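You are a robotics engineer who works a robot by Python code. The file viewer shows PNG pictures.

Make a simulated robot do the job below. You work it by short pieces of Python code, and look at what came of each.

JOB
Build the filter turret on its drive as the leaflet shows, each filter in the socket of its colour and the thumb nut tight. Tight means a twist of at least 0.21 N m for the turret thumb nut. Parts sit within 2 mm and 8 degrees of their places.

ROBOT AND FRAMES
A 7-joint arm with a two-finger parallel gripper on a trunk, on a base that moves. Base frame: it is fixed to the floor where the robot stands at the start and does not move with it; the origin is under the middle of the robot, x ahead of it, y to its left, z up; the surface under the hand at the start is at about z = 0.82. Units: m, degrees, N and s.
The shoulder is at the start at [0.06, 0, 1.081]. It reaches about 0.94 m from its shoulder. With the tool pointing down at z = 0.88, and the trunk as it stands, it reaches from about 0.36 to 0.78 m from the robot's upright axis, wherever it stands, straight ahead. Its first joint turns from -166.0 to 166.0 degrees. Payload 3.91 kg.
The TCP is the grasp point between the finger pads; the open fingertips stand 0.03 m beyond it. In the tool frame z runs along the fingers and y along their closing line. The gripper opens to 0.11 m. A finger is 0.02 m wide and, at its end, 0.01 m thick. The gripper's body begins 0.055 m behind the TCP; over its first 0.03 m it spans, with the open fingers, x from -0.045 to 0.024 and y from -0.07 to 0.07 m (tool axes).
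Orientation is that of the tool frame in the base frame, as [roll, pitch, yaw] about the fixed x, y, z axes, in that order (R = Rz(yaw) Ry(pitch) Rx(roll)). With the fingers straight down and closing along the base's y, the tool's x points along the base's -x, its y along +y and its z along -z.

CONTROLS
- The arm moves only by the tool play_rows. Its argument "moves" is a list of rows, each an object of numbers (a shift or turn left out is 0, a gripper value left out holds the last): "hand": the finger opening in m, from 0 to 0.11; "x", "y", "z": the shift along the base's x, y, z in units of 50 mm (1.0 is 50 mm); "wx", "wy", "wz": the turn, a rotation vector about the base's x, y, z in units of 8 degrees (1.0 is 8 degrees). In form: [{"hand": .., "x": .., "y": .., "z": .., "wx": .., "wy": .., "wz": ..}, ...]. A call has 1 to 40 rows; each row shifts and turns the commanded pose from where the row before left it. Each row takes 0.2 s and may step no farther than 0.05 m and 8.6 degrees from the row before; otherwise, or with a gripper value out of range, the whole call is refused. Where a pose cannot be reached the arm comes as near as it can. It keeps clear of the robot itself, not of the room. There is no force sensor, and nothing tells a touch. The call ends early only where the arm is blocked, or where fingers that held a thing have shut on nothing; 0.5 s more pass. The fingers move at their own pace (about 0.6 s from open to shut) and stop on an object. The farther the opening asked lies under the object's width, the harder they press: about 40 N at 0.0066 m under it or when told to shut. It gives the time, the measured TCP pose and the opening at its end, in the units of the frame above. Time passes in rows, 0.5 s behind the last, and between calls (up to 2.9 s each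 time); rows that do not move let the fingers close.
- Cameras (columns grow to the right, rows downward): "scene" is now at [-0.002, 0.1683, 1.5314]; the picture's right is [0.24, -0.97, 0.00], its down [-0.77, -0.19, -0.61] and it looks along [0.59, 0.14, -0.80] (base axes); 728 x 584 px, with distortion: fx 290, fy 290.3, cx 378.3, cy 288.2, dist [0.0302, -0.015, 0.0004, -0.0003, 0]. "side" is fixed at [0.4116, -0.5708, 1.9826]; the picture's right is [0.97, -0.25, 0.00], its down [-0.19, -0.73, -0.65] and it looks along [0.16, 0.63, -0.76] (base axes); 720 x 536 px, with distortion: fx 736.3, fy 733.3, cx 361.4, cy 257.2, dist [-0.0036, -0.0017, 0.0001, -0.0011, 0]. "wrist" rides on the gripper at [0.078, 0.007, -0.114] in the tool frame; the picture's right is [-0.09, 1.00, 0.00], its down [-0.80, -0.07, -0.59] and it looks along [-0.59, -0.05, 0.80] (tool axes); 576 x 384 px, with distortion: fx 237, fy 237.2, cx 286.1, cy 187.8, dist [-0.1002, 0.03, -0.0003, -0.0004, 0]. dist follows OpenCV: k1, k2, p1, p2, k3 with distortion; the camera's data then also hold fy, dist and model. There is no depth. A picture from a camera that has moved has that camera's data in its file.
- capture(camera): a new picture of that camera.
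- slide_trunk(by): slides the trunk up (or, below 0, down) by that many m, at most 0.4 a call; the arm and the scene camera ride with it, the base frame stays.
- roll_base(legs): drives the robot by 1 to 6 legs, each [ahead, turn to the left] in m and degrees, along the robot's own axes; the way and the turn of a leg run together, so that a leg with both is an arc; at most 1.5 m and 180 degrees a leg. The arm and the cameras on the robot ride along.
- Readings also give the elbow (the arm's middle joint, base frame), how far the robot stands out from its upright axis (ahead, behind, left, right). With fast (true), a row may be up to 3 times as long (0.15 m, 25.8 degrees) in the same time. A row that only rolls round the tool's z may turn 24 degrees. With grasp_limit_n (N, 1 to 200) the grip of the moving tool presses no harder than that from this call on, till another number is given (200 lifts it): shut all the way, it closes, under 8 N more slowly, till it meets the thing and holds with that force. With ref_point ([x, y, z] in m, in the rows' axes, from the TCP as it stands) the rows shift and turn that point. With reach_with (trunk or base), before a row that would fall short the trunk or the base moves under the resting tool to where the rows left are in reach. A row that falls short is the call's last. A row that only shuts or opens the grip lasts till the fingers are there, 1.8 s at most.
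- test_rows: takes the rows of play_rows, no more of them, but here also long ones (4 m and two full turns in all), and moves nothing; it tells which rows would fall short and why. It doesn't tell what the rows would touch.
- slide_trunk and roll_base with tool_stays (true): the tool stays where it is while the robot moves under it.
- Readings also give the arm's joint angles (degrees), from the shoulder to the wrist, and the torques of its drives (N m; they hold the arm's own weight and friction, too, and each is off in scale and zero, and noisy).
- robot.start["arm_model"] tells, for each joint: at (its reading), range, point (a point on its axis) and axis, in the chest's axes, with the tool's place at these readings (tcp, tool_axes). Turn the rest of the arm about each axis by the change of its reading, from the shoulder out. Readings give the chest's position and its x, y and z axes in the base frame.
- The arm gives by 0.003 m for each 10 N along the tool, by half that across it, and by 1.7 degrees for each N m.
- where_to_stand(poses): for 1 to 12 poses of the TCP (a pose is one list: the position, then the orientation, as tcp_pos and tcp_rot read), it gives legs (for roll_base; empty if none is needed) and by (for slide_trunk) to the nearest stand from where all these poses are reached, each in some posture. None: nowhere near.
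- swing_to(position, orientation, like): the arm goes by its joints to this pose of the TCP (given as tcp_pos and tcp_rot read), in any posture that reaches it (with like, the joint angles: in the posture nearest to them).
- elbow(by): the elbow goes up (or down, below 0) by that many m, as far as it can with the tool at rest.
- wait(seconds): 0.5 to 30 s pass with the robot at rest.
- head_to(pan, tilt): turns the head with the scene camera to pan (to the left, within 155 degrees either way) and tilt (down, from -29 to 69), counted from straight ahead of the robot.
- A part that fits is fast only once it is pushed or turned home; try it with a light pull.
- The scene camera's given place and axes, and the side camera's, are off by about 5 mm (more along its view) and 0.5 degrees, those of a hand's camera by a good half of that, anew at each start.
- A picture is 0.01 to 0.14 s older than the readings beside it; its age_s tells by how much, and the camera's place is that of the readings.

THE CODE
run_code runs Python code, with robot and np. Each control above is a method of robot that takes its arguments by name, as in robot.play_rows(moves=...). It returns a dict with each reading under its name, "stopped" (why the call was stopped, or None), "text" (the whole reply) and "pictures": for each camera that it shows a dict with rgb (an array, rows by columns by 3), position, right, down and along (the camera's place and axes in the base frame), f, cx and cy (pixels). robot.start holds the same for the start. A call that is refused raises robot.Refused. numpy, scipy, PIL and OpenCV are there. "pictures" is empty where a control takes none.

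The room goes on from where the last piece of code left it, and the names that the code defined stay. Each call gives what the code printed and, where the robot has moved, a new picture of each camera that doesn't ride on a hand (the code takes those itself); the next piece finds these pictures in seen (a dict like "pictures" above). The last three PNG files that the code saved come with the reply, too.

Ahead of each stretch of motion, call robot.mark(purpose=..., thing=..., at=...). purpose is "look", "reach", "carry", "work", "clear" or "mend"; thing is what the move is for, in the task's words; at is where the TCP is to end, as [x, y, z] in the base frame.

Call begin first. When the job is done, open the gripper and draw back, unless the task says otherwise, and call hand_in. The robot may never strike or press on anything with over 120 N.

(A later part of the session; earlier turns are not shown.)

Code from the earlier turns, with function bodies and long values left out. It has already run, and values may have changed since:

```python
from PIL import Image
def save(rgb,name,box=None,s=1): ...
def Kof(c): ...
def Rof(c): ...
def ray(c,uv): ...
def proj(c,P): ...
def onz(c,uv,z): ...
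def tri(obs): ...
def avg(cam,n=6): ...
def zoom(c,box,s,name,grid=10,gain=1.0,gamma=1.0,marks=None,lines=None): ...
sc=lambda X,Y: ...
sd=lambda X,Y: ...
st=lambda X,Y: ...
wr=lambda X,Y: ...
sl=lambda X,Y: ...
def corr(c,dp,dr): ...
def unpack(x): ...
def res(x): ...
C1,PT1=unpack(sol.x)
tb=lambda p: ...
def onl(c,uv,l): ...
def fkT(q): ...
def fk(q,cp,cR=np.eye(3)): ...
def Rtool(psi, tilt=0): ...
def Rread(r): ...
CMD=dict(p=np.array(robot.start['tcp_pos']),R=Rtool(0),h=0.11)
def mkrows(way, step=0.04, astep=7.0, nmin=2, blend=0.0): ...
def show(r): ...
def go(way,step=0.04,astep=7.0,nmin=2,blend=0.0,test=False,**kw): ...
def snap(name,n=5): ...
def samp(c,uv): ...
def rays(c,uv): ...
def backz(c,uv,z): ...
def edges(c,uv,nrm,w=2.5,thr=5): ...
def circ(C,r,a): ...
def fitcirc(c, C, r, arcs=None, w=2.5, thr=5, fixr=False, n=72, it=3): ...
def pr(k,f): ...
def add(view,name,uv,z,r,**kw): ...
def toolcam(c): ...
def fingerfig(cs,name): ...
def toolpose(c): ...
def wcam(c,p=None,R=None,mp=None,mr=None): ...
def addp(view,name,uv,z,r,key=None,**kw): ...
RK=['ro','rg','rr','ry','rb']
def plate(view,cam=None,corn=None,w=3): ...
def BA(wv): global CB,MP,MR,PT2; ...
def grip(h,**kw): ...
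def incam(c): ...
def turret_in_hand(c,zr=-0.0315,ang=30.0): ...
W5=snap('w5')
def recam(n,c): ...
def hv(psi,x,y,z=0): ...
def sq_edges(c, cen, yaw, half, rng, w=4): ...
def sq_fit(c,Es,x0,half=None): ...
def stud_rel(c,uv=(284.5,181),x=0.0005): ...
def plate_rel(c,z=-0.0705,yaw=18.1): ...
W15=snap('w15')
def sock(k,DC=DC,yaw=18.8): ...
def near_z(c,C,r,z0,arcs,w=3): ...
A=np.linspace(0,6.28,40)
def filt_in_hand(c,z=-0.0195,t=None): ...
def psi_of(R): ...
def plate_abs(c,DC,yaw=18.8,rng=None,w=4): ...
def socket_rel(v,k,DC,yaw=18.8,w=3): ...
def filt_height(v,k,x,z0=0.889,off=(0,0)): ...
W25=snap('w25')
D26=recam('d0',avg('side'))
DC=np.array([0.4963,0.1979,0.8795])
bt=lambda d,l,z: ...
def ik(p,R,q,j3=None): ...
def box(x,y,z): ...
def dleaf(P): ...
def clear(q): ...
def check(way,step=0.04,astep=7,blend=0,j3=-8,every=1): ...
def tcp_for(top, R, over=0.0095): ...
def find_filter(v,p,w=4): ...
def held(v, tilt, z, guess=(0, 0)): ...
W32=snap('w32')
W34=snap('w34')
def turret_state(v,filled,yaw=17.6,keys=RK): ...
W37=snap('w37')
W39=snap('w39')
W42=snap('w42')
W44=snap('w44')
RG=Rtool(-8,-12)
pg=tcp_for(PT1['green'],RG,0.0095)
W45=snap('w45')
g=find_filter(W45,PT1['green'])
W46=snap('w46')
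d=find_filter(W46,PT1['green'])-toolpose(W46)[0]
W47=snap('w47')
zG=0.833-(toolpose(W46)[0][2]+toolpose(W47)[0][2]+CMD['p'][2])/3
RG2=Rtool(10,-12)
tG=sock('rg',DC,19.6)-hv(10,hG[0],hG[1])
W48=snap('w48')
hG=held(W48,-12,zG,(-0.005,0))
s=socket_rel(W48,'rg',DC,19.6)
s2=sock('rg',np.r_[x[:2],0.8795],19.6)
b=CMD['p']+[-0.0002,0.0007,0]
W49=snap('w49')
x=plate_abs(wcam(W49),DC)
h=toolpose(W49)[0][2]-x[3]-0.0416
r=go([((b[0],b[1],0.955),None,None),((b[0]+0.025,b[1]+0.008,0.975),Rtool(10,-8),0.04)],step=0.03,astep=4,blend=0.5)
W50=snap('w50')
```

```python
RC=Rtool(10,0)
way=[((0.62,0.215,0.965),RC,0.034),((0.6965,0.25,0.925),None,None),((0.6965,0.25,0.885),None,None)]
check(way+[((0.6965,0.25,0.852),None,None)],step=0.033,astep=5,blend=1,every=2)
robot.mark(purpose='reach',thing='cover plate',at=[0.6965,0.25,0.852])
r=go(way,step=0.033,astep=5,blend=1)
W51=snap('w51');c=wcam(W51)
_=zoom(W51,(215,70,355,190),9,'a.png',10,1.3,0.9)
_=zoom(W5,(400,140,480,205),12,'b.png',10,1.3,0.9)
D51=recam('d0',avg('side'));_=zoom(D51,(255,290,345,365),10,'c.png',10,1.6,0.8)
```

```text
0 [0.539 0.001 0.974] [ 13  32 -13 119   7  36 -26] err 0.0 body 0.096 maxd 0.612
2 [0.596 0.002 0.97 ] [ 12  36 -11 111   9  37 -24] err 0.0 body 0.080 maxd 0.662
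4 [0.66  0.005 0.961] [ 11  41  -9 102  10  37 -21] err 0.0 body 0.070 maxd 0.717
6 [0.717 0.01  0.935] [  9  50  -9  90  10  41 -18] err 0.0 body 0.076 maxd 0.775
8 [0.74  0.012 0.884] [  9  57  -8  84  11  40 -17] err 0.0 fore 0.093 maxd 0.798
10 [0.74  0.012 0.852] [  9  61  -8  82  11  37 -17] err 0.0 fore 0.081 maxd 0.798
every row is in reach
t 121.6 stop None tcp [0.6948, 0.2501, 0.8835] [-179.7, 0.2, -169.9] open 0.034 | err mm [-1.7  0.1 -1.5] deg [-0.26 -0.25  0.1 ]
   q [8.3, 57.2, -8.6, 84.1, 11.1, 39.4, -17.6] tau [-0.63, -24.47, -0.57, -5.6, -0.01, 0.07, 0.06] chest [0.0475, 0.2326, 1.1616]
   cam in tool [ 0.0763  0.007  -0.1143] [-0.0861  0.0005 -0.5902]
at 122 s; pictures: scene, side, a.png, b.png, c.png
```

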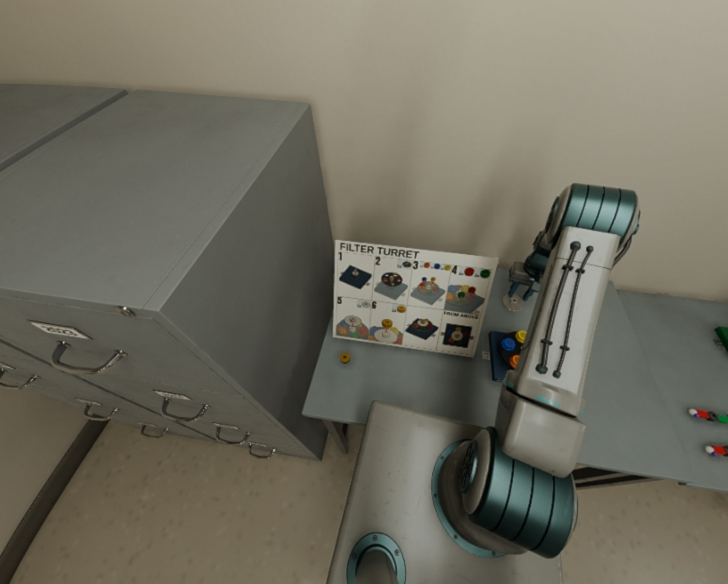

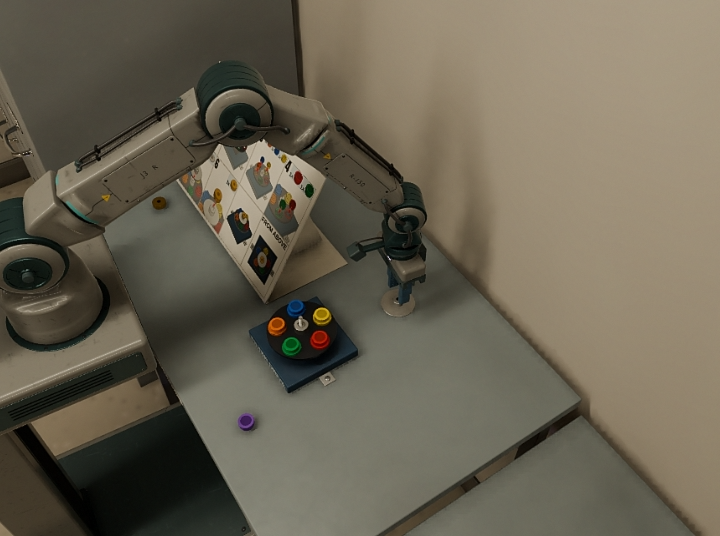

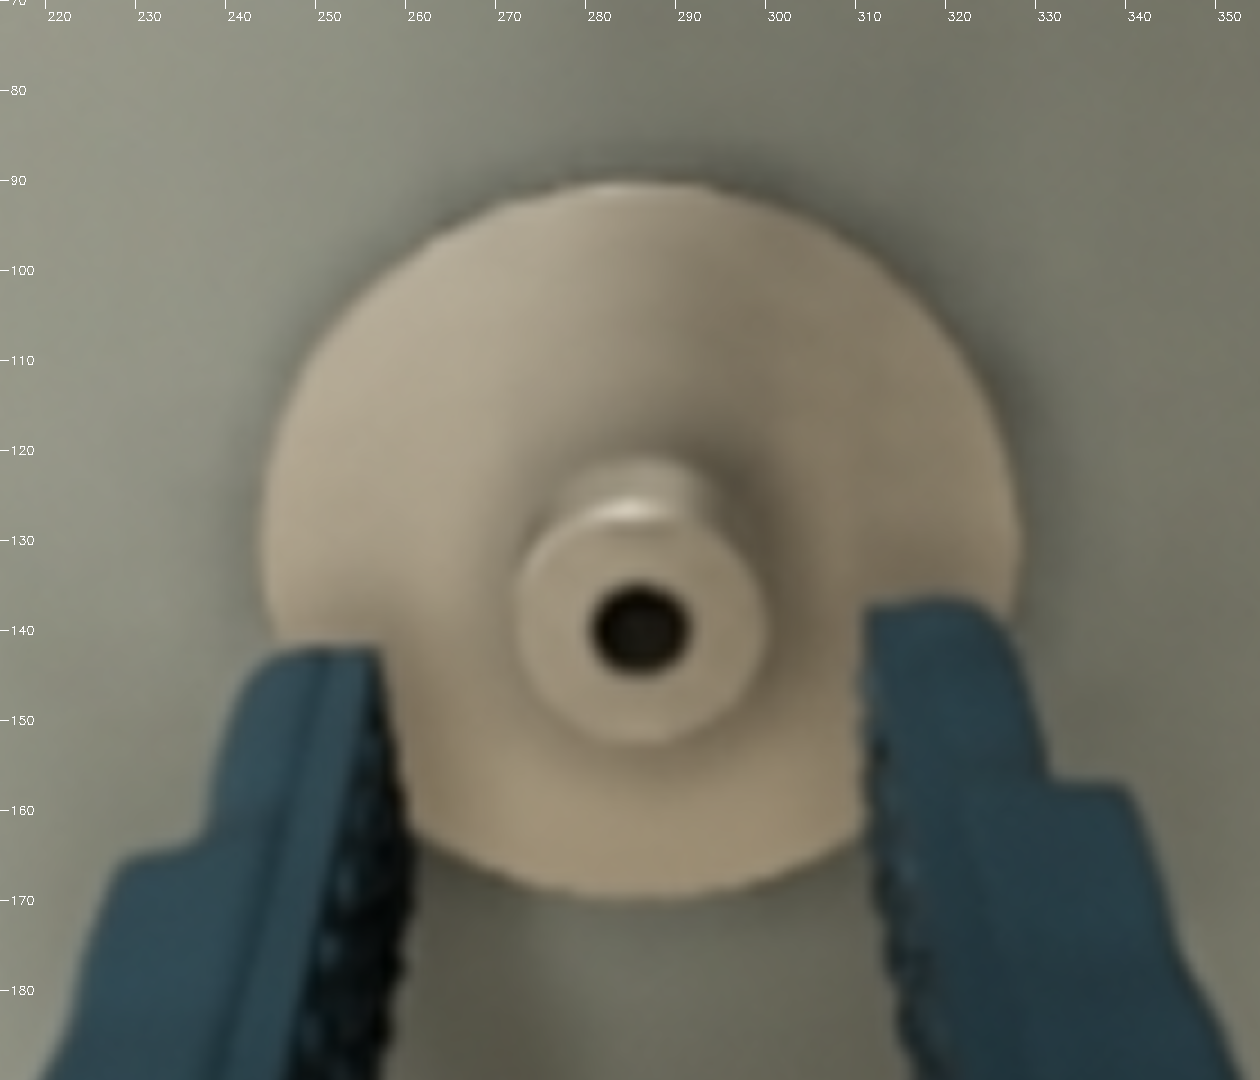

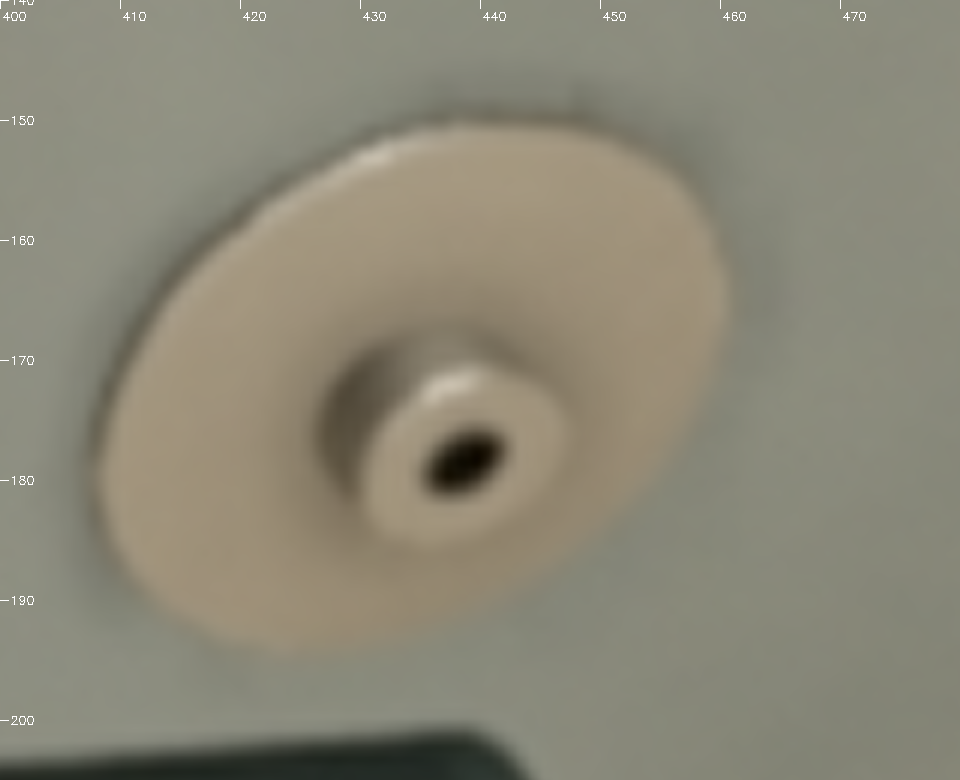

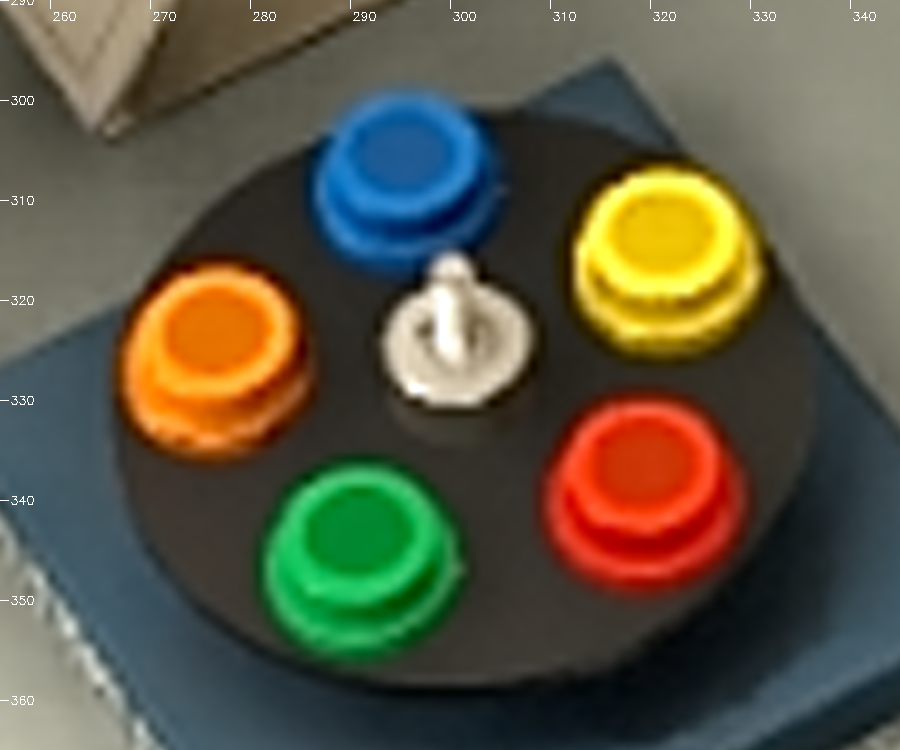

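```python
obs=[];obs2=[]
for c,uv in ((wcam(W51),(286,140)),(wcam(W5),(438.7,178.5)),(D26,(397.8,298.5))):
    f=fitcirc(c,onz(c,uv,0.832),0.0043,w=1.5);pr('hole',f);obs.append((c,proj(c,f['C'])[0]))
    try: pr('boss',fitcirc(c,f['C'],0.0105,w=1.5,thr=2,arcs=[(-90,90)]))
    except Exception as e: pass
    g=fitcirc(c,f['C']-[0,0,0.011],0.034,w=3,thr=2);pr('plate',g);obs2.append((c,proj(c,g['C'])[0]))
print(tri(obs),tri(obs2));print(tri(obs[:2]),tri(obs2[:2]));print(toolpose(W51)[0],CMD['p'])
# stud tip from all close pictures, relative to the plate seen in the same picture
for v in (W15,W25,W32,W34,W37,W39,W42,W44):
    c=wcam(v);x=plate_abs(c,DC);C0=np.r_[x[:2],x[3]+0.0416]
    f=fitcirc(c,C0+[0,0,0.031],0.0036,w=2.5,arcs=[(-90,90)],thr=2);h=fitcirc(c,C0+[0,0,0.0095],0.0131,fixr=True)
    print('   view dir',np.round(((C0-c['position'])/(c['position'][2]-C0[2]))[:2],2),'tip',np.round((f['C']-C0)*1000,2),round(f['r']*1000,2),'hub',np.round((h['C']-C0)*1000,2))
```

```text
hole [0.6965 0.2507 0.832 ] r 4.17 rms 0.05 n 72
boss [0.6967 0.2507 0.832 ] r 10.35 rms 0.15 n 37
plate [0.6965 0.2504 0.821 ] r 33.75 rms 0.22 n 57
hole [0.6972 0.2524 0.832 ] r 3.85 rms 0.05 n 72
boss [0.6971 0.2524 0.832 ] r 10.33 rms 0.07 n 37
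plate [0.6971 0.2523 0.821 ] r 33.58 rms 0.21 n 64
hole [0.6974 0.2517 0.832 ] r 4.17 rms 0.09 n 72
boss [0.6939 0.2543 0.832 ] r 5.91 rms 0.17 n 21
plate [0.6975 0.2515 0.821 ] r 33.17 rms 0.20 n 70
(array([0.6965, 0.2507, 0.8334]), [array([0.1, 0.8]), array([-0.2, -0.1]), array([-0.3,  0. ])]) (array([0.6965, 0.2505, 0.8225]), [array([0.1, 0.8]), array([-0.3, -0. ]), array([-0.3,  0. ])])
(array([0.696 , 0.2506, 0.8339]), [array([-0. ,  0.4]), array([ 0.1, -0.2])]) (array([0.6959, 0.2504, 0.823 ]), [array([-0. ,  0.3]), array([ 0.1, -0.2])])
[0.6955 0.25   0.8838] [0.6965 0.25   0.885 ]
plate [0.4965 0.1983] yaw 18.99 ring z 0.8784 med 0.13 [(0, 33), (1, 47), (2, 27), (3, 40)]
   view dir [0.36 0.17] tip [-0.85 -0.25 31.  ] 4.3 hub [-0.1  -0.04  9.5 ]
plate [0.4965 0.1973] yaw 18.85 ring z 0.8803 med 0.10 [(0, 46), (1, 20), (2, 10), (3, 47)]
   view dir [ 0.63 -0.11] tip [ 0.24  0.31 31.  ] 3.28 hub [-0.37  0.21  9.5 ]
plate [0.4968 0.1984] yaw 18.89 ring z 0.8790 med 0.08 [(0, 21), (1, 27), (2, 12), (3, 44)]
   view dir [ 0.61 -0.16] tip [-0.1   0.12 31.  ] 3.24 hub [-0.64  0.16  9.5 ]
plate [0.4974 0.1984] yaw 18.82 ring z 0.8789 med 0.11 [(0, 13), (1, 31), (2, 29), (3, 43)]
   view dir [ 0.49 -0.12] tip [-0.35  0.01 31.  ] 3.4 hub [-0.58 -0.12  9.5 ]
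plate [0.4966 0.1983] yaw 18.94 ring z 0.8788 med 0.10 [(1, 31), (2, 28), (3, 36)]
   view dir [0.22 0.01] tip [-0.52 -0.01 31.  ] 3.65 hub [-0.46  0.    9.5 ]
plate [0.4969 0.1987] yaw 18.85 ring z 0.8791 med 0.09 [(1, 36), (2, 38), (3, 34)]
   view dir [0.16 0.  ] tip [-1.23 -0.75 31.  ] 4.27 hub [-0.34  0.01  9.5 ]
plate [0.4967 0.1981] yaw 18.90 ring z 0.8800 med 0.06 [(0, 17), (1, 37), (2, 19), (3, 17)]
   view dir [0.29 0.11] tip [ 1.7   1.19 31.  ] 2.1 hub [-0.41 -0.21  9.5 ]
plate [0.4968 0.1985] yaw 18.91 ring z 0.8791 med 0.08 [(0, 18), (1, 47), (2, 27), (3, 31)]
   view dir [0.25 0.09] tip [-5.75 -1.83 31.  ] 11.14 hub [-0.58  0.05  9.5 ]
at 122 s; pictures: none, as the robot has not moved
```

```python
def held_cover(v,z=-0.0195):
    t=incam(v);f=fitcirc(t,[0,0,z],0.0042,w=3);pr('held hole',f)
    try: pr('held plate',fitcirc(t,f['C']-[0,0,0.011],0.0337,w=2,thr=2))
    except Exception as e: pass
    return f['C']
r=go([(CMD['p']+[0.0007,0.0006,-0.0315],None,0.03)],step=0.015)
W52=snap('w52');d=held_cover(W52);assert np.abs(d[:2]).max()<0.002
r=robot.play_rows(moves=[dict(hand=0.0),dict()]);CMD['h']=0;show(r)
W53=snap('w53');zC=0.833-(toolpose(W52)[0][2]+toolpose(W53)[0][2])/2;print(zC);hC=held_cover(W53,zC)
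assert 0.017<r['opening']<0.023
tC=DC-hv(10,hC[0],hC[1]);tC[2]=0.953
robot.mark(purpose='carry',thing='cover plate',at=[tC[0],tC[1],0.923])
r=go([(CMD['p']+[0,0,0.05],None,None),((0.63,0.22,0.975),None,None),(tC+[0,0,0.024],None,None),(tC,None,None)],step=0.022,blend=1.2)
W54=snap('w54');hC=held_cover(W54,zC);turret_state(W54,RK,19.6);print(toolpose(W54)[0])
_=zoom(W54,(150,0,420,220),5,'a.png',20,1.3,0.9)
```

```text
t 123.0 stop None tcp [0.695, 0.2516, 0.8527] [-179.7, 0.2, -169.9] open 0.0302 | err mm [-2.2  1.  -0.8] deg [-0.26 -0.25  0.1 ]
   q [7.9, 60.9, -9.2, 82.5, 12.9, 37.5, -18.6] tau [-0.02, -23.97, -0.86, -5.52, -0.03, 0.02, 0.07] chest [0.0475, 0.2326, 1.1616]
   cam in tool [ 0.0753  0.0064 -0.1139] [-0.0865 -0.0007 -0.5901]
held hole [-0.001  -0.0001 -0.0195] r 4.17 rms 0.08 n 72
held plate [-0.0011 -0.0001 -0.0305] r 33.62 rms 0.26 n 51
t 123.8 stop None tcp [0.6951, 0.2516, 0.8525] [-179.8, 0.2, -169.9] open 0.0205 | err mm [-2.1  1.  -1. ] deg [-0.16 -0.23  0.1 ]
   q [7.9, 60.9, -9.2, 82.5, 12.9, 37.5, -18.6] tau [0.03, -24.12, -0.7, -5.5, -0.07, 0.12, 0.07] chest [0.0475, 0.2325, 1.1616]
   cam in tool [ 0.0753  0.0066 -0.114 ] [-0.0866  0.0003 -0.59  ]
-0.019672607175489798
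held hole [-0.0007  0.0002 -0.0197] r 4.20 rms 0.07 n 72
held plate [-0.0007 -0.0001 -0.0307] r 33.70 rms 0.25 n 41
t 127.8 stop None tcp [0.4971, 0.1996, 0.9522] [-179.8, 0.2, -169.9] open 0.0205 | err mm [ 0.1  1.8 -0.8] deg [-0.16 -0.23  0.1 ]
   q [13.8, 31.1, -8.6, 127.3, 11.3, 22.1, -27.7] tau [0.31, -17.15, -0.16, -4.26, -0.14, 0.19, 0.03] chest [0.0475, 0.2325, 1.1616]
   cam in tool [ 0.0788  0.0062 -0.1126] [-0.0865 -0.0002 -0.5901]
held hole [-0.0007  0.0002 -0.0197] r 4.18 rms 0.08 n 72
held plate [-0.001   0.0001 -0.0307] r 33.93 rms 0.26 n 49
plate [0.4973 0.198 ] yaw 18.75 ring z 0.8793 med 0.10 [(0, 47), (1, 36), (2, 28), (3, 47)]
hub off [-1.246   0.3565] 6
ro filled off mm [-0.13  0.53] R 44.3 yaw 19.0 rms 0.28 70
rg filled off mm [-0.73  0.14] R 44.3 yaw 18.7 rms 0.21 72
rr filled off mm [-0.09  0.42] R 43.6 yaw 19.8 rms 0.17 26
ry filled off mm [ 3.49 -2.51] R 46.6 yaw 15.2 rms 0.28 11
rb filled off mm [-0.23  0.41] R 44.4 yaw 19.9 rms 0.15 53
[0.4966 0.1989 0.9516]
at 128 s; pictures: scene, side, a.png
```

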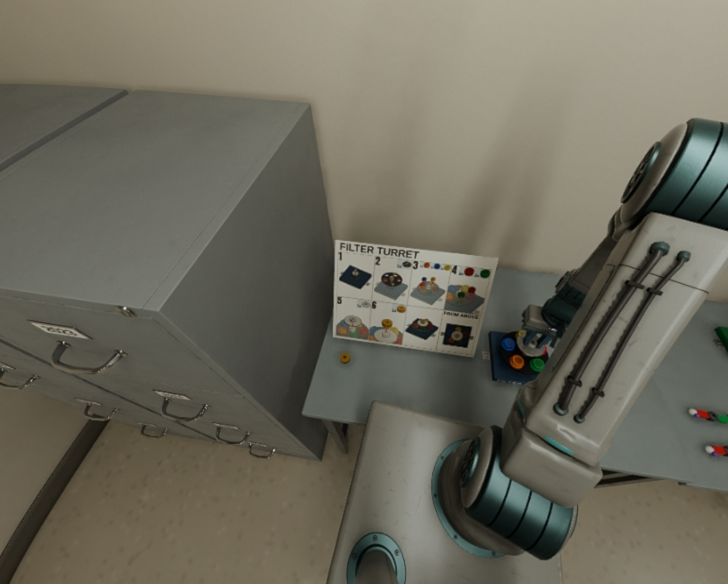

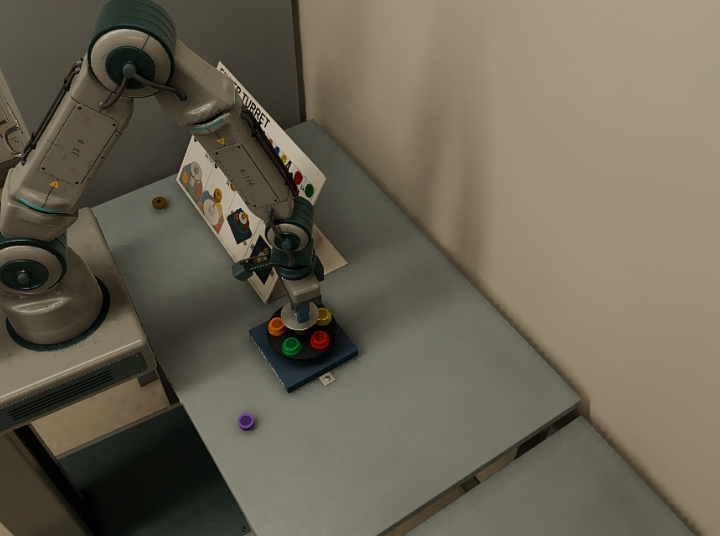

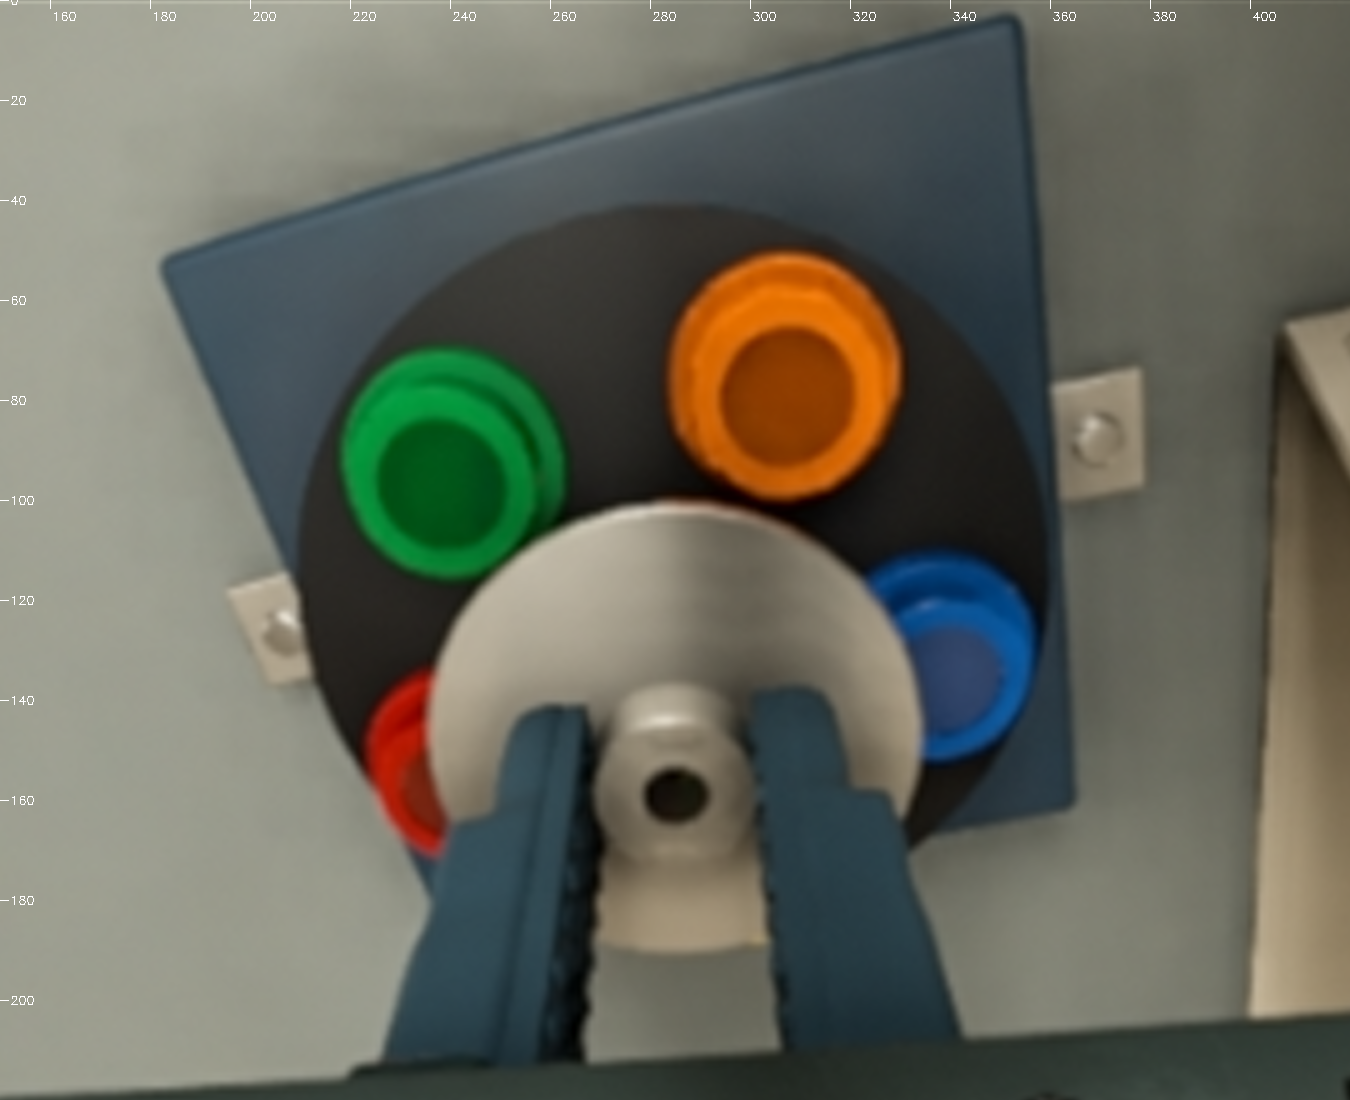

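```python
b=CMD['p']+[0.0008,-0.0008,0]
r=go([((b[0],b[1],0.950),None,None),((b[0],b[1],0.9395),None,None)],step=0.004)
W55=snap('w55');held_cover(W55,zC);x=plate_abs(wcam(W55),DC);h=toolpose(W55)[0][2]-x[3]-0.0416;print('tcp over ring',h,'free would be',0.9516-0.8793-0.0135,toolpose(W55)[0][:2]-x[:2])
if h<0.0605:
    r=go([((b[0],b[1],0.9215),None,None)],step=0.005)
    W56=snap('w56');x=plate_abs(wcam(W56),DC);h=toolpose(W56)[0][2]-x[3]-0.0416;print('tcp over ring',h,toolpose(W56)[0][:2]-x[:2])
    _=zoom(W56,(170,30,400,220),5,'a.png',20,1.3,0.9)
D56=recam('d0',avg('side'));_=zoom(D56,(255,290,345,365),10,'c.png',10,1.6,0.8)
```

```text
t 129.6 stop None tcp [0.4965, 0.1989, 0.9385] [-179.8, 0.2, -169.9] open 0.0205 | err mm [-1.3  1.9 -1. ] deg [-0.16 -0.23  0.1 ]
   q [14.5, 33.0, -7.9, 127.1, 11.7, 20.4, -28.1] tau [-0.38, -17.29, -0.77, -3.7, -0.1, 0.12, 0.03] chest [0.0475, 0.2325, 1.1616]
   cam in tool [ 0.077   0.0072 -0.1134] [-0.0882  0.0034 -0.5911]
held hole [-0.0007  0.0002 -0.0197] r 4.19 rms 0.08 n 72
held plate [-0.0009  0.0001 -0.0307] r 33.96 rms 0.27 n 50
plate [0.4966 0.1979] yaw 18.76 ring z 0.8787 med 0.08 [(0, 45), (1, 31), (2, 17), (3, 47)]
tcp over ring 0.05963284776502906 free would be 0.05880000000000003 [0.0003 0.0007]
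t 130.8 stop None tcp [0.4974, 0.1976, 0.924] [-179.8, 0.2, -169.9] open 0.0205 | err mm [-0.4  0.6  2.5] deg [-0.16 -0.23  0.1 ]
   q [15.5, 35.5, -6.8, 126.8, 12.2, 18.2, -28.7] tau [0.48, -14.63, 0.03, -3.37, 0.01, -0.14, 0.03] chest [0.0471, 0.2326, 1.1617]
   cam in tool [ 0.0775  0.008  -0.113 ] [-0.087   0.0009 -0.5902]
plate [0.4967 0.1976] yaw 18.74 ring z 0.8800 med 0.08 [(0, 44), (1, 31), (2, 22), (3, 47)]
tcp over ring 0.04363012391305529 [0.0007 0.0002]
at 131 s; pictures: scene, side, a.png, c.png
```

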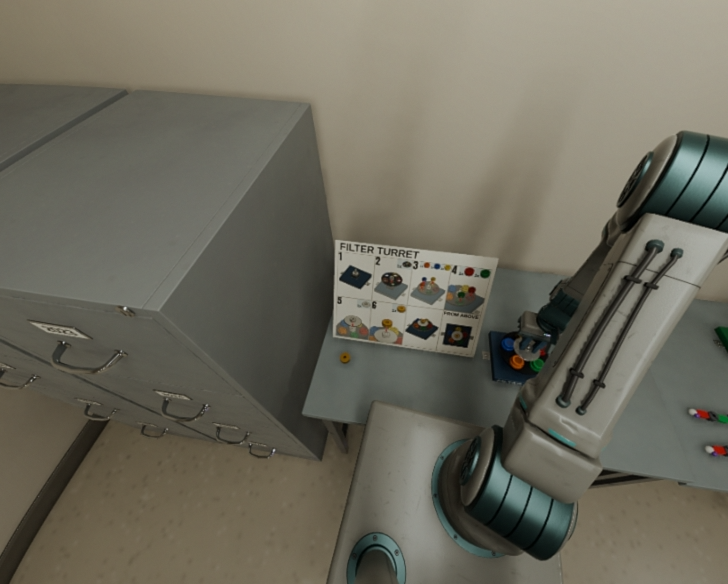

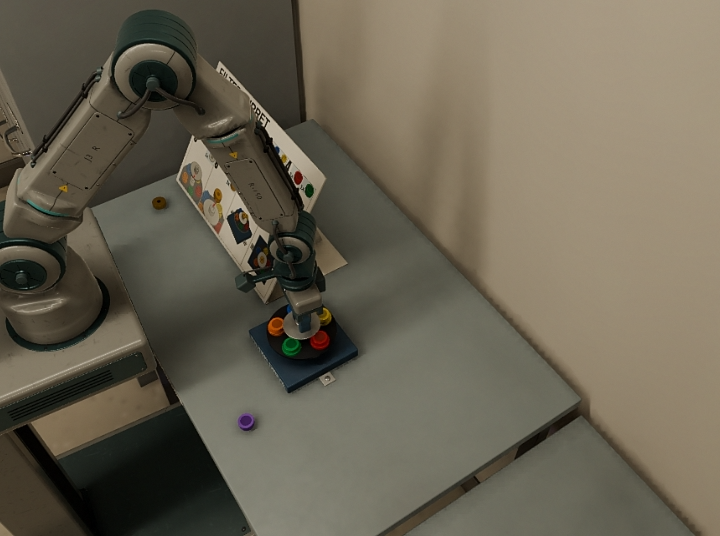

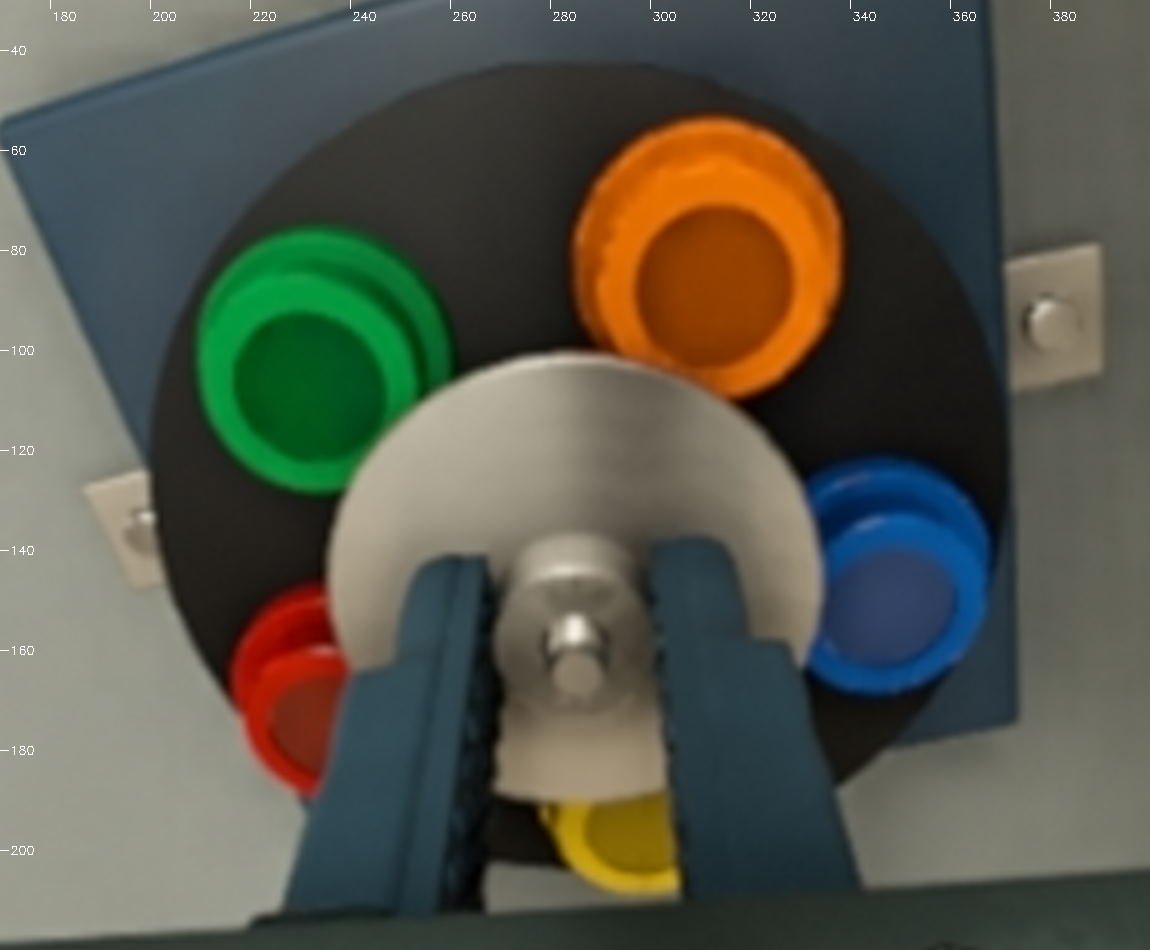

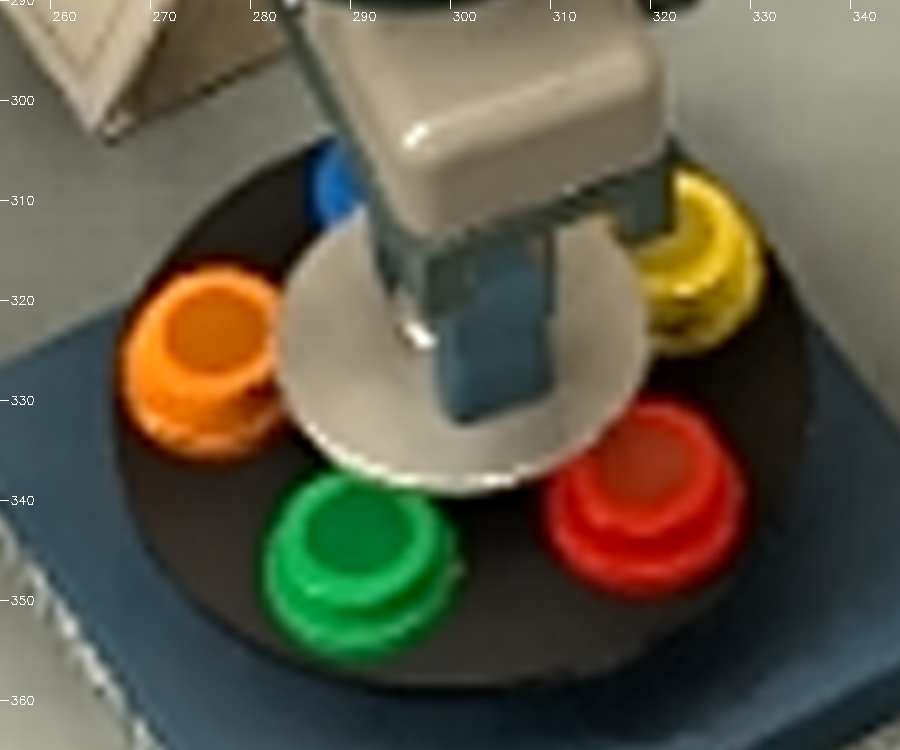

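```python
robot.mark(purpose='clear',thing='cover plate',at=[b[0],b[1],0.97])
r=robot.play_rows(moves=[dict(hand=0.032,z=0.05),dict()]);CMD['h']=0.032;CMD['p']=CMD['p']+[0,0,0.0025];show(r)
r=go([((b[0],b[1],0.97),None,0.048)],step=0.03)
W57=snap('w57');turret_state(W57,RK,19.6)
_=zoom(W57,(170,20,400,210),5,'a.png',20,1.3,0.9)
CMD['p']=CMD['p']+[-0.0007,0.0008,-0.001]
S57=avg('scene');D57=recam('d0',avg('side'))
print(onz(D57,(158.2,200.9),0.833),onz(CB['s0'],(230.2,335),0.833))
pn=np.array([0.2665,0.636,0.852]);RN=Rtool(65,0)
wayN=[(bt(0.505,0.12,0.985),Rtool(22,0),None),(bt(0.495,0.30,0.98),Rtool(45,0),None),(bt(0.462,0.48,0.945),RN,None),(pn+[0,0,0.06],None,None),(pn+[0,0,0.04],None,None)]
check(wayN+[(pn,None,None)],step=0.035,blend=1.2)
```

```text
t 131.5 stop None tcp [0.4976, 0.1975, 0.9239] [-179.9, -0.1, -169.8] open 0.0322 | err mm [-0.2  0.5 -0.1] deg [-0.12  0.08  0.2 ]
   q [15.6, 35.4, -6.8, 126.7, 12.2, 18.3, -28.7] tau [-0.46, -17.37, -0.17, -2.97, -0.01, 0.06, 0.09] chest [0.0475, 0.2325, 1.1616]
t 132.7 stop None tcp [0.4974, 0.1983, 0.9695] [-179.9, 0.0, -169.8] open 0.0479 | err mm [-0.4  1.3 -0.5] deg [-0.1  -0.02  0.2 ]
   q [13.5, 28.7, -9.2, 126.9, 10.3, 24.9, -27.0] tau [-0.46, -16.34, -0.41, -4.4, -0.11, 0.17, 0.03] chest [0.0475, 0.2325, 1.1616]
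   cam in tool [ 0.0777  0.0068 -0.1138] [-0.0879  0.0007 -0.5915]
plate [0.4962 0.1982] yaw 18.92 ring z 0.8795 med 0.09 [(0, 47), (1, 33), (2, 26), (3, 47)]
hub off [-0.2523  1.8597] 28
ro filled off mm [0.16 0.45] R 44.0 yaw 19.0 rms 0.27 66
rg filled off mm [-0.37  0.22] R 44.0 yaw 19.0 rms 0.18 60
rr filled off mm [ 0.38 -0.47] R 44.6 yaw 19.6 rms 0.29 29
ry filled off mm [-0.16  0.15] R 43.9 yaw 19.9 rms 0.20 59
rb filled off mm [-0.04  0.3 ] R 44.3 yaw 19.6 rms 0.19 57
[0.2648 0.6389 0.833 ] [0.2679 0.6371 0.833 ]
0 [0.531 0.037 0.971] [ 13  28  -9 128  10  24 -27] err 0.0 body 0.076 maxd 0.589
1 [0.523 0.062 0.975] [ 10  26  -8 131   9  23 -26] err 0.0 fing 0.069 maxd 0.580
2 [0.514 0.093 0.98 ] [  6  24  -8 135   8  22 -25] err 0.0 fing 0.063 maxd 0.568
3 [0.507 0.126 0.983] [  2  22  -7 137   7  21 -23] err 0.0 fing 0.070 maxd 0.563
4 [0.503 0.159 0.984] [ -3  21  -6 139   6  20 -21] err 0.0 fing 0.071 maxd 0.561
5 [0.501 0.192 0.983] [ -8  20  -5 140   5  20 -19] err 0.0 fing 0.066 maxd 0.560
6 [0.499 0.226 0.982] [-13  21  -4 140   5  20 -17] err 0.0 fing 0.065 maxd 0.559
7 [0.497 0.259 0.981] [-19  21  -4 140   4  20 -14] err 0.0 fing 0.064 maxd 0.558
8 [0.494 0.293 0.979] [-24  22  -3 139   3  20 -12] err 0.0 fing 0.063 maxd 0.556
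9 [0.49  0.326 0.975] [-29  23  -3 138   3  19 -10] err 0.0 fing 0.063 maxd 0.552
10 [0.484 0.358 0.969] [-34  25  -2 136   3  19  -8] err 0.0 fing 0.064 maxd 0.547
11 [0.478 0.391 0.962] [-39  26  -2 134   3  19  -6] err 0.0 fing 0.064 maxd 0.544
12 [0.472 0.423 0.956] [-43  28  -2 132   2  20  -5] err 0.0 fing 0.065 maxd 0.540
13 [0.467 0.455 0.949] [-47  31  -1 129   2  20  -4] err 0.0 fing 0.065 maxd 0.537
14 [0.462 0.484 0.936] [-51  34  -1 126   2  20  -3] err 0.0 fing 0.062 maxd 0.533
15 [0.459 0.505 0.914] [-53  38  -2 123   3  19  -1] err 0.0 fing 0.054 maxd 0.530
16 [0.457 0.516 0.885] [-55  43  -2 121   4  16  -1] err 0.0 fing 0.041 maxd 0.529
17 [0.457 0.516 0.861] [-54  46  -1 120   4  14  -1] err 0.0 fing 0.029 maxd 0.529
18 [0.457 0.516 0.852] [-54  48  -1 120   4  13  -2] err 0.0 fing 0.027 maxd 0.529
every row is in reach
at 133 s; pictures: scene, side, a.png
```

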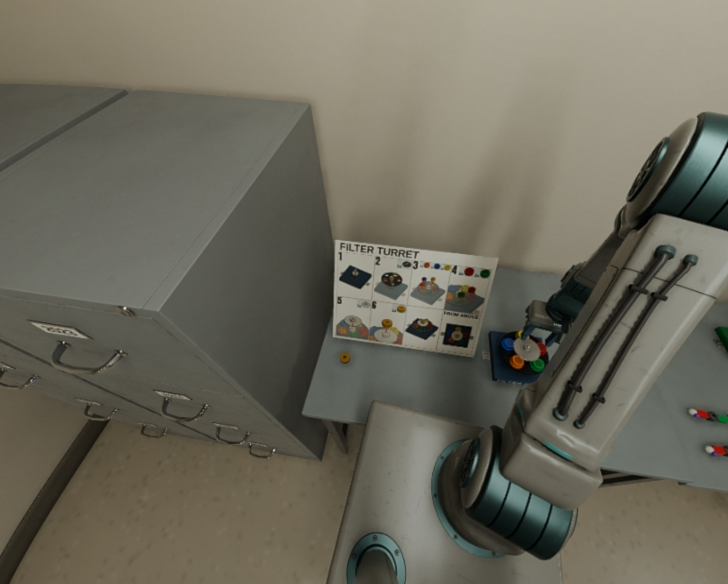

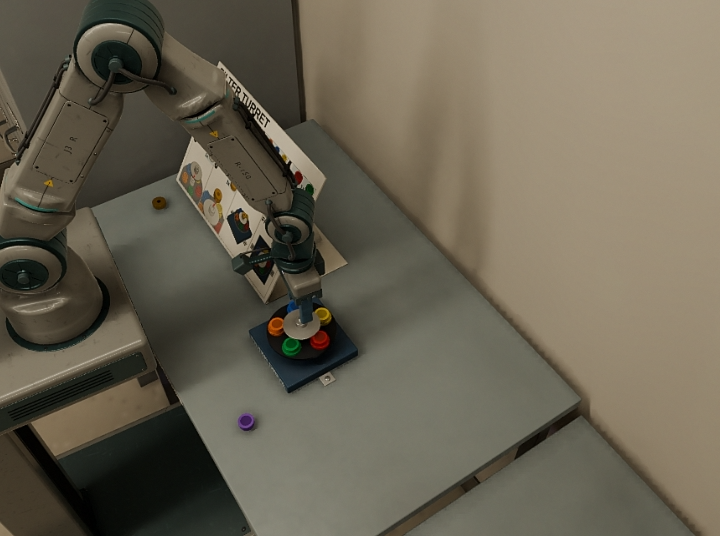

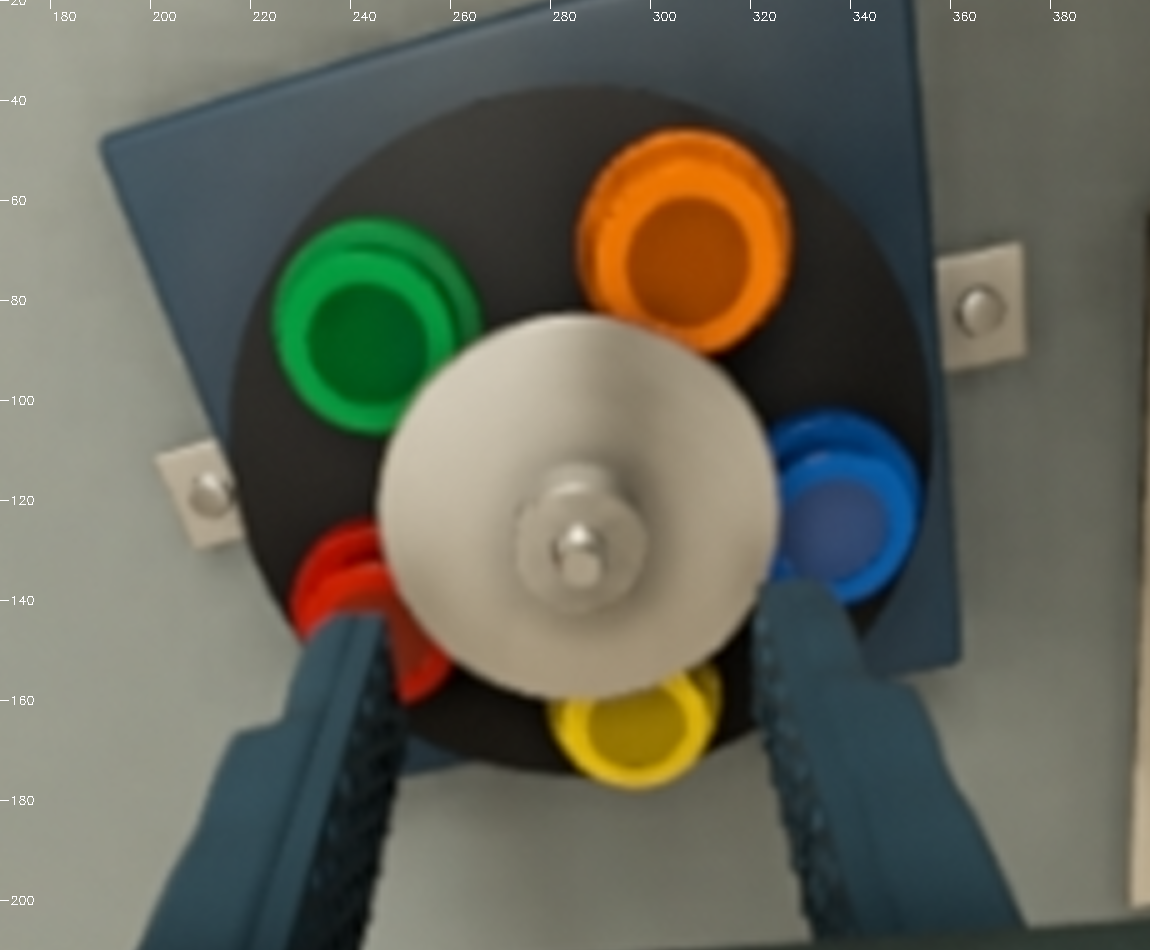

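```python
robot.mark(purpose='reach',thing='thumb nut',at=[0.2665,0.637,0.851])
r=go(wayN,step=0.035,blend=1.2)
W58=snap('w58');c=wcam(W58)
_=zoom(W58,(235,85,335,175),10,'a.png',10,1.5,0.8)
Image.fromarray(zoom(W58,(0,0,576,240),2.5,None,0,1.2,1)[::-1,::-1]).save('b.png')
```

```text
t 136.6 stop None tcp [0.2685, 0.6361, 0.893] [180.0, -0.3, -115.0] open 0.0479 | err mm [2.  0.1 1. ] deg [-0.27  0.13 -0.  ]
   q [-52.7, 41.3, 0.4, 121.2, -0.9, 17.6, 3.1] tau [0.32, -19.27, 0.8, -3.04, -0.03, 0.01, 0.01] chest [0.0475, 0.2327, 1.1611]
   cam in tool [ 0.0779  0.0077 -0.1132] [-0.0896  0.0019 -0.5938]
at 137 s; pictures: scene, side, a.png, b.png
```

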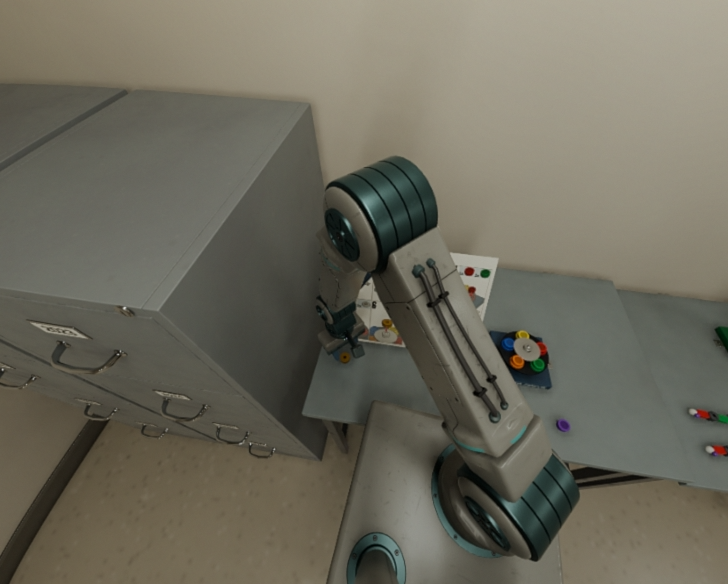

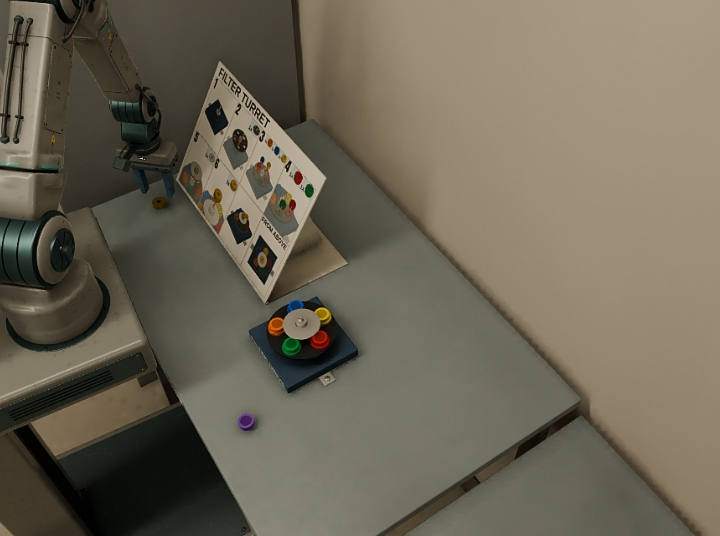

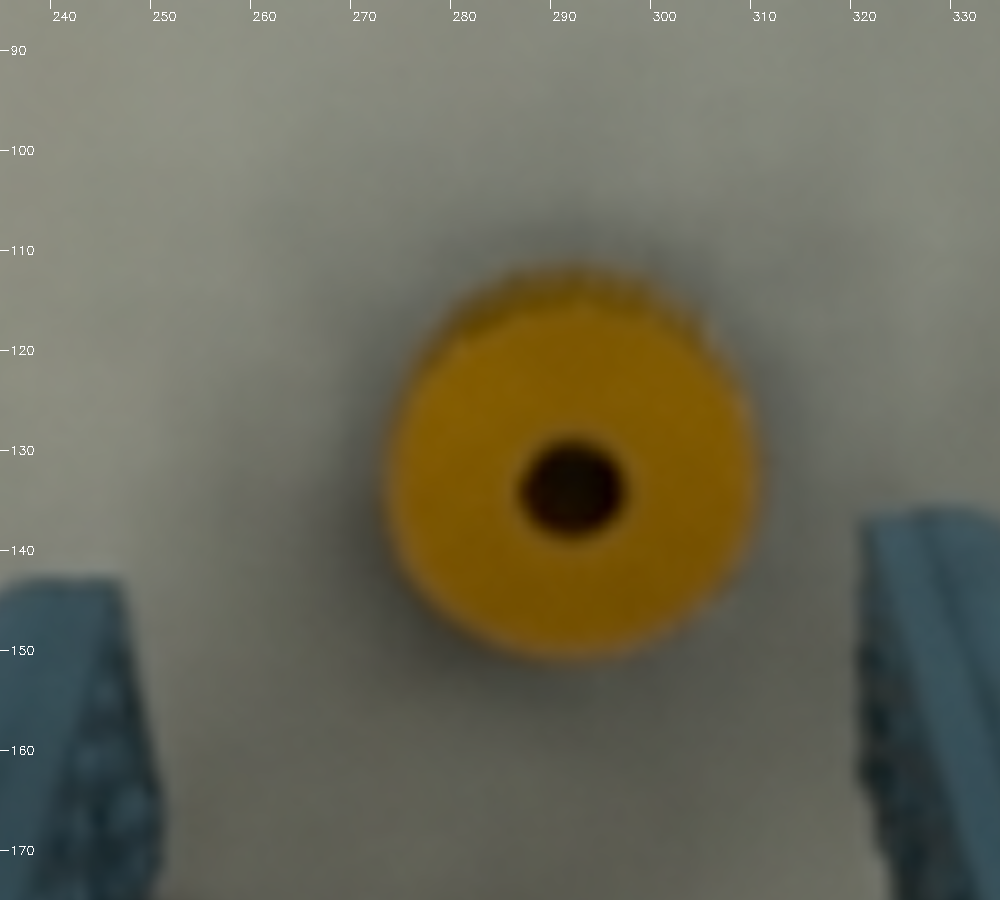

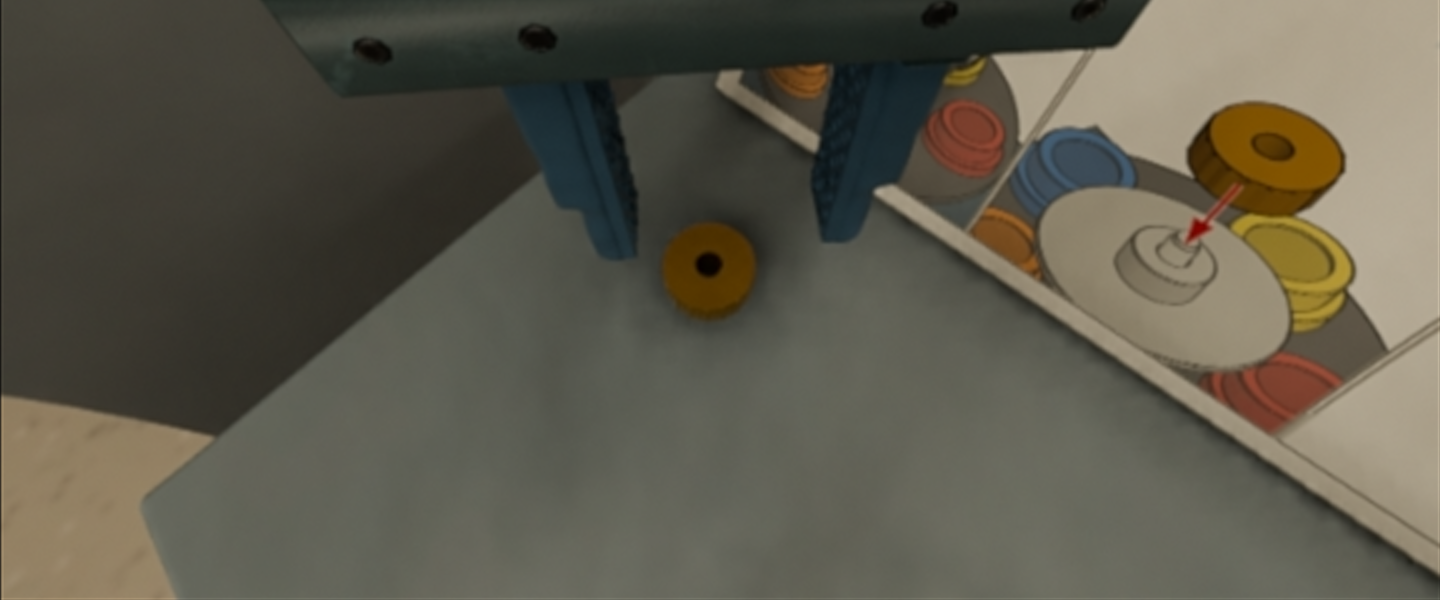

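```python
c=wcam(W58);f=fitcirc(c,onz(c,(292.3,134),0.832),0.0042,w=1.5);pr('hole',f);uv=proj(c,f['C'])[0]
for z in (0.829,0.832,0.835):
    C=onz(c,uv,z);g=fitcirc(c,C,0.0155,arcs=[(-100,100)]);pr('rim',g);print(C,near_z(c,C,g['r'],z-0.009,[(140,180),(-180,-140)],w=1.5))
fd=fitcirc(D57,onz(D57,(158.2,200.9),0.833),0.004,w=1.2);uvd=proj(D57,fd['C'])[0]
print(tri([(c,uv),(D57,uvd)]),tri([(c,uv),(CB['s0'],(230.2,335))]))
# the side camera's bias, from the blue filter and cover
print(toolpose(W58)[0],CMD['p'])
C=onz(D57,uvd,0.833)
_=zoom(D57,(146,190,172,214),30,'a.png',5,1.5,0.8,marks=proj(D57,np.vstack([circ(C-[0,0,h],0.0152,A) for h in (0,0.010,0.014)])))
```

```text
hole [0.2636 0.6388 0.832 ] r 4.09 rms 0.08 n 72
rim [0.2643 0.6399 0.829 ] r 14.92 rms 0.12 n 41
[0.2642 0.64   0.829 ] (np.float64(0.8191214292281197), 0.24440521322166237, 17)
rim [0.2637 0.6387 0.832 ] r 14.67 rms 0.12 n 41
[0.2636 0.6388 0.832 ] (np.float64(0.8222587401113144), 0.2422455714962879, 17)
rim [0.2631 0.6376 0.835 ] r 14.42 rms 0.12 n 41
[0.2631 0.6376 0.835 ] (np.float64(0.8253960388040585), 0.2400389677003836, 17)
(array([0.2643, 0.6391, 0.8322]), [array([-0.5,  0.8]), array([-0.3,  0.2])]) (array([0.2642, 0.6351, 0.8379]), [array([-2.8, -0.4]), array([-0.8,  0.4])])
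[0.2686 0.6361 0.8929] [0.2665 0.636  0.892 ]
at 137 s; pictures: a.png
```

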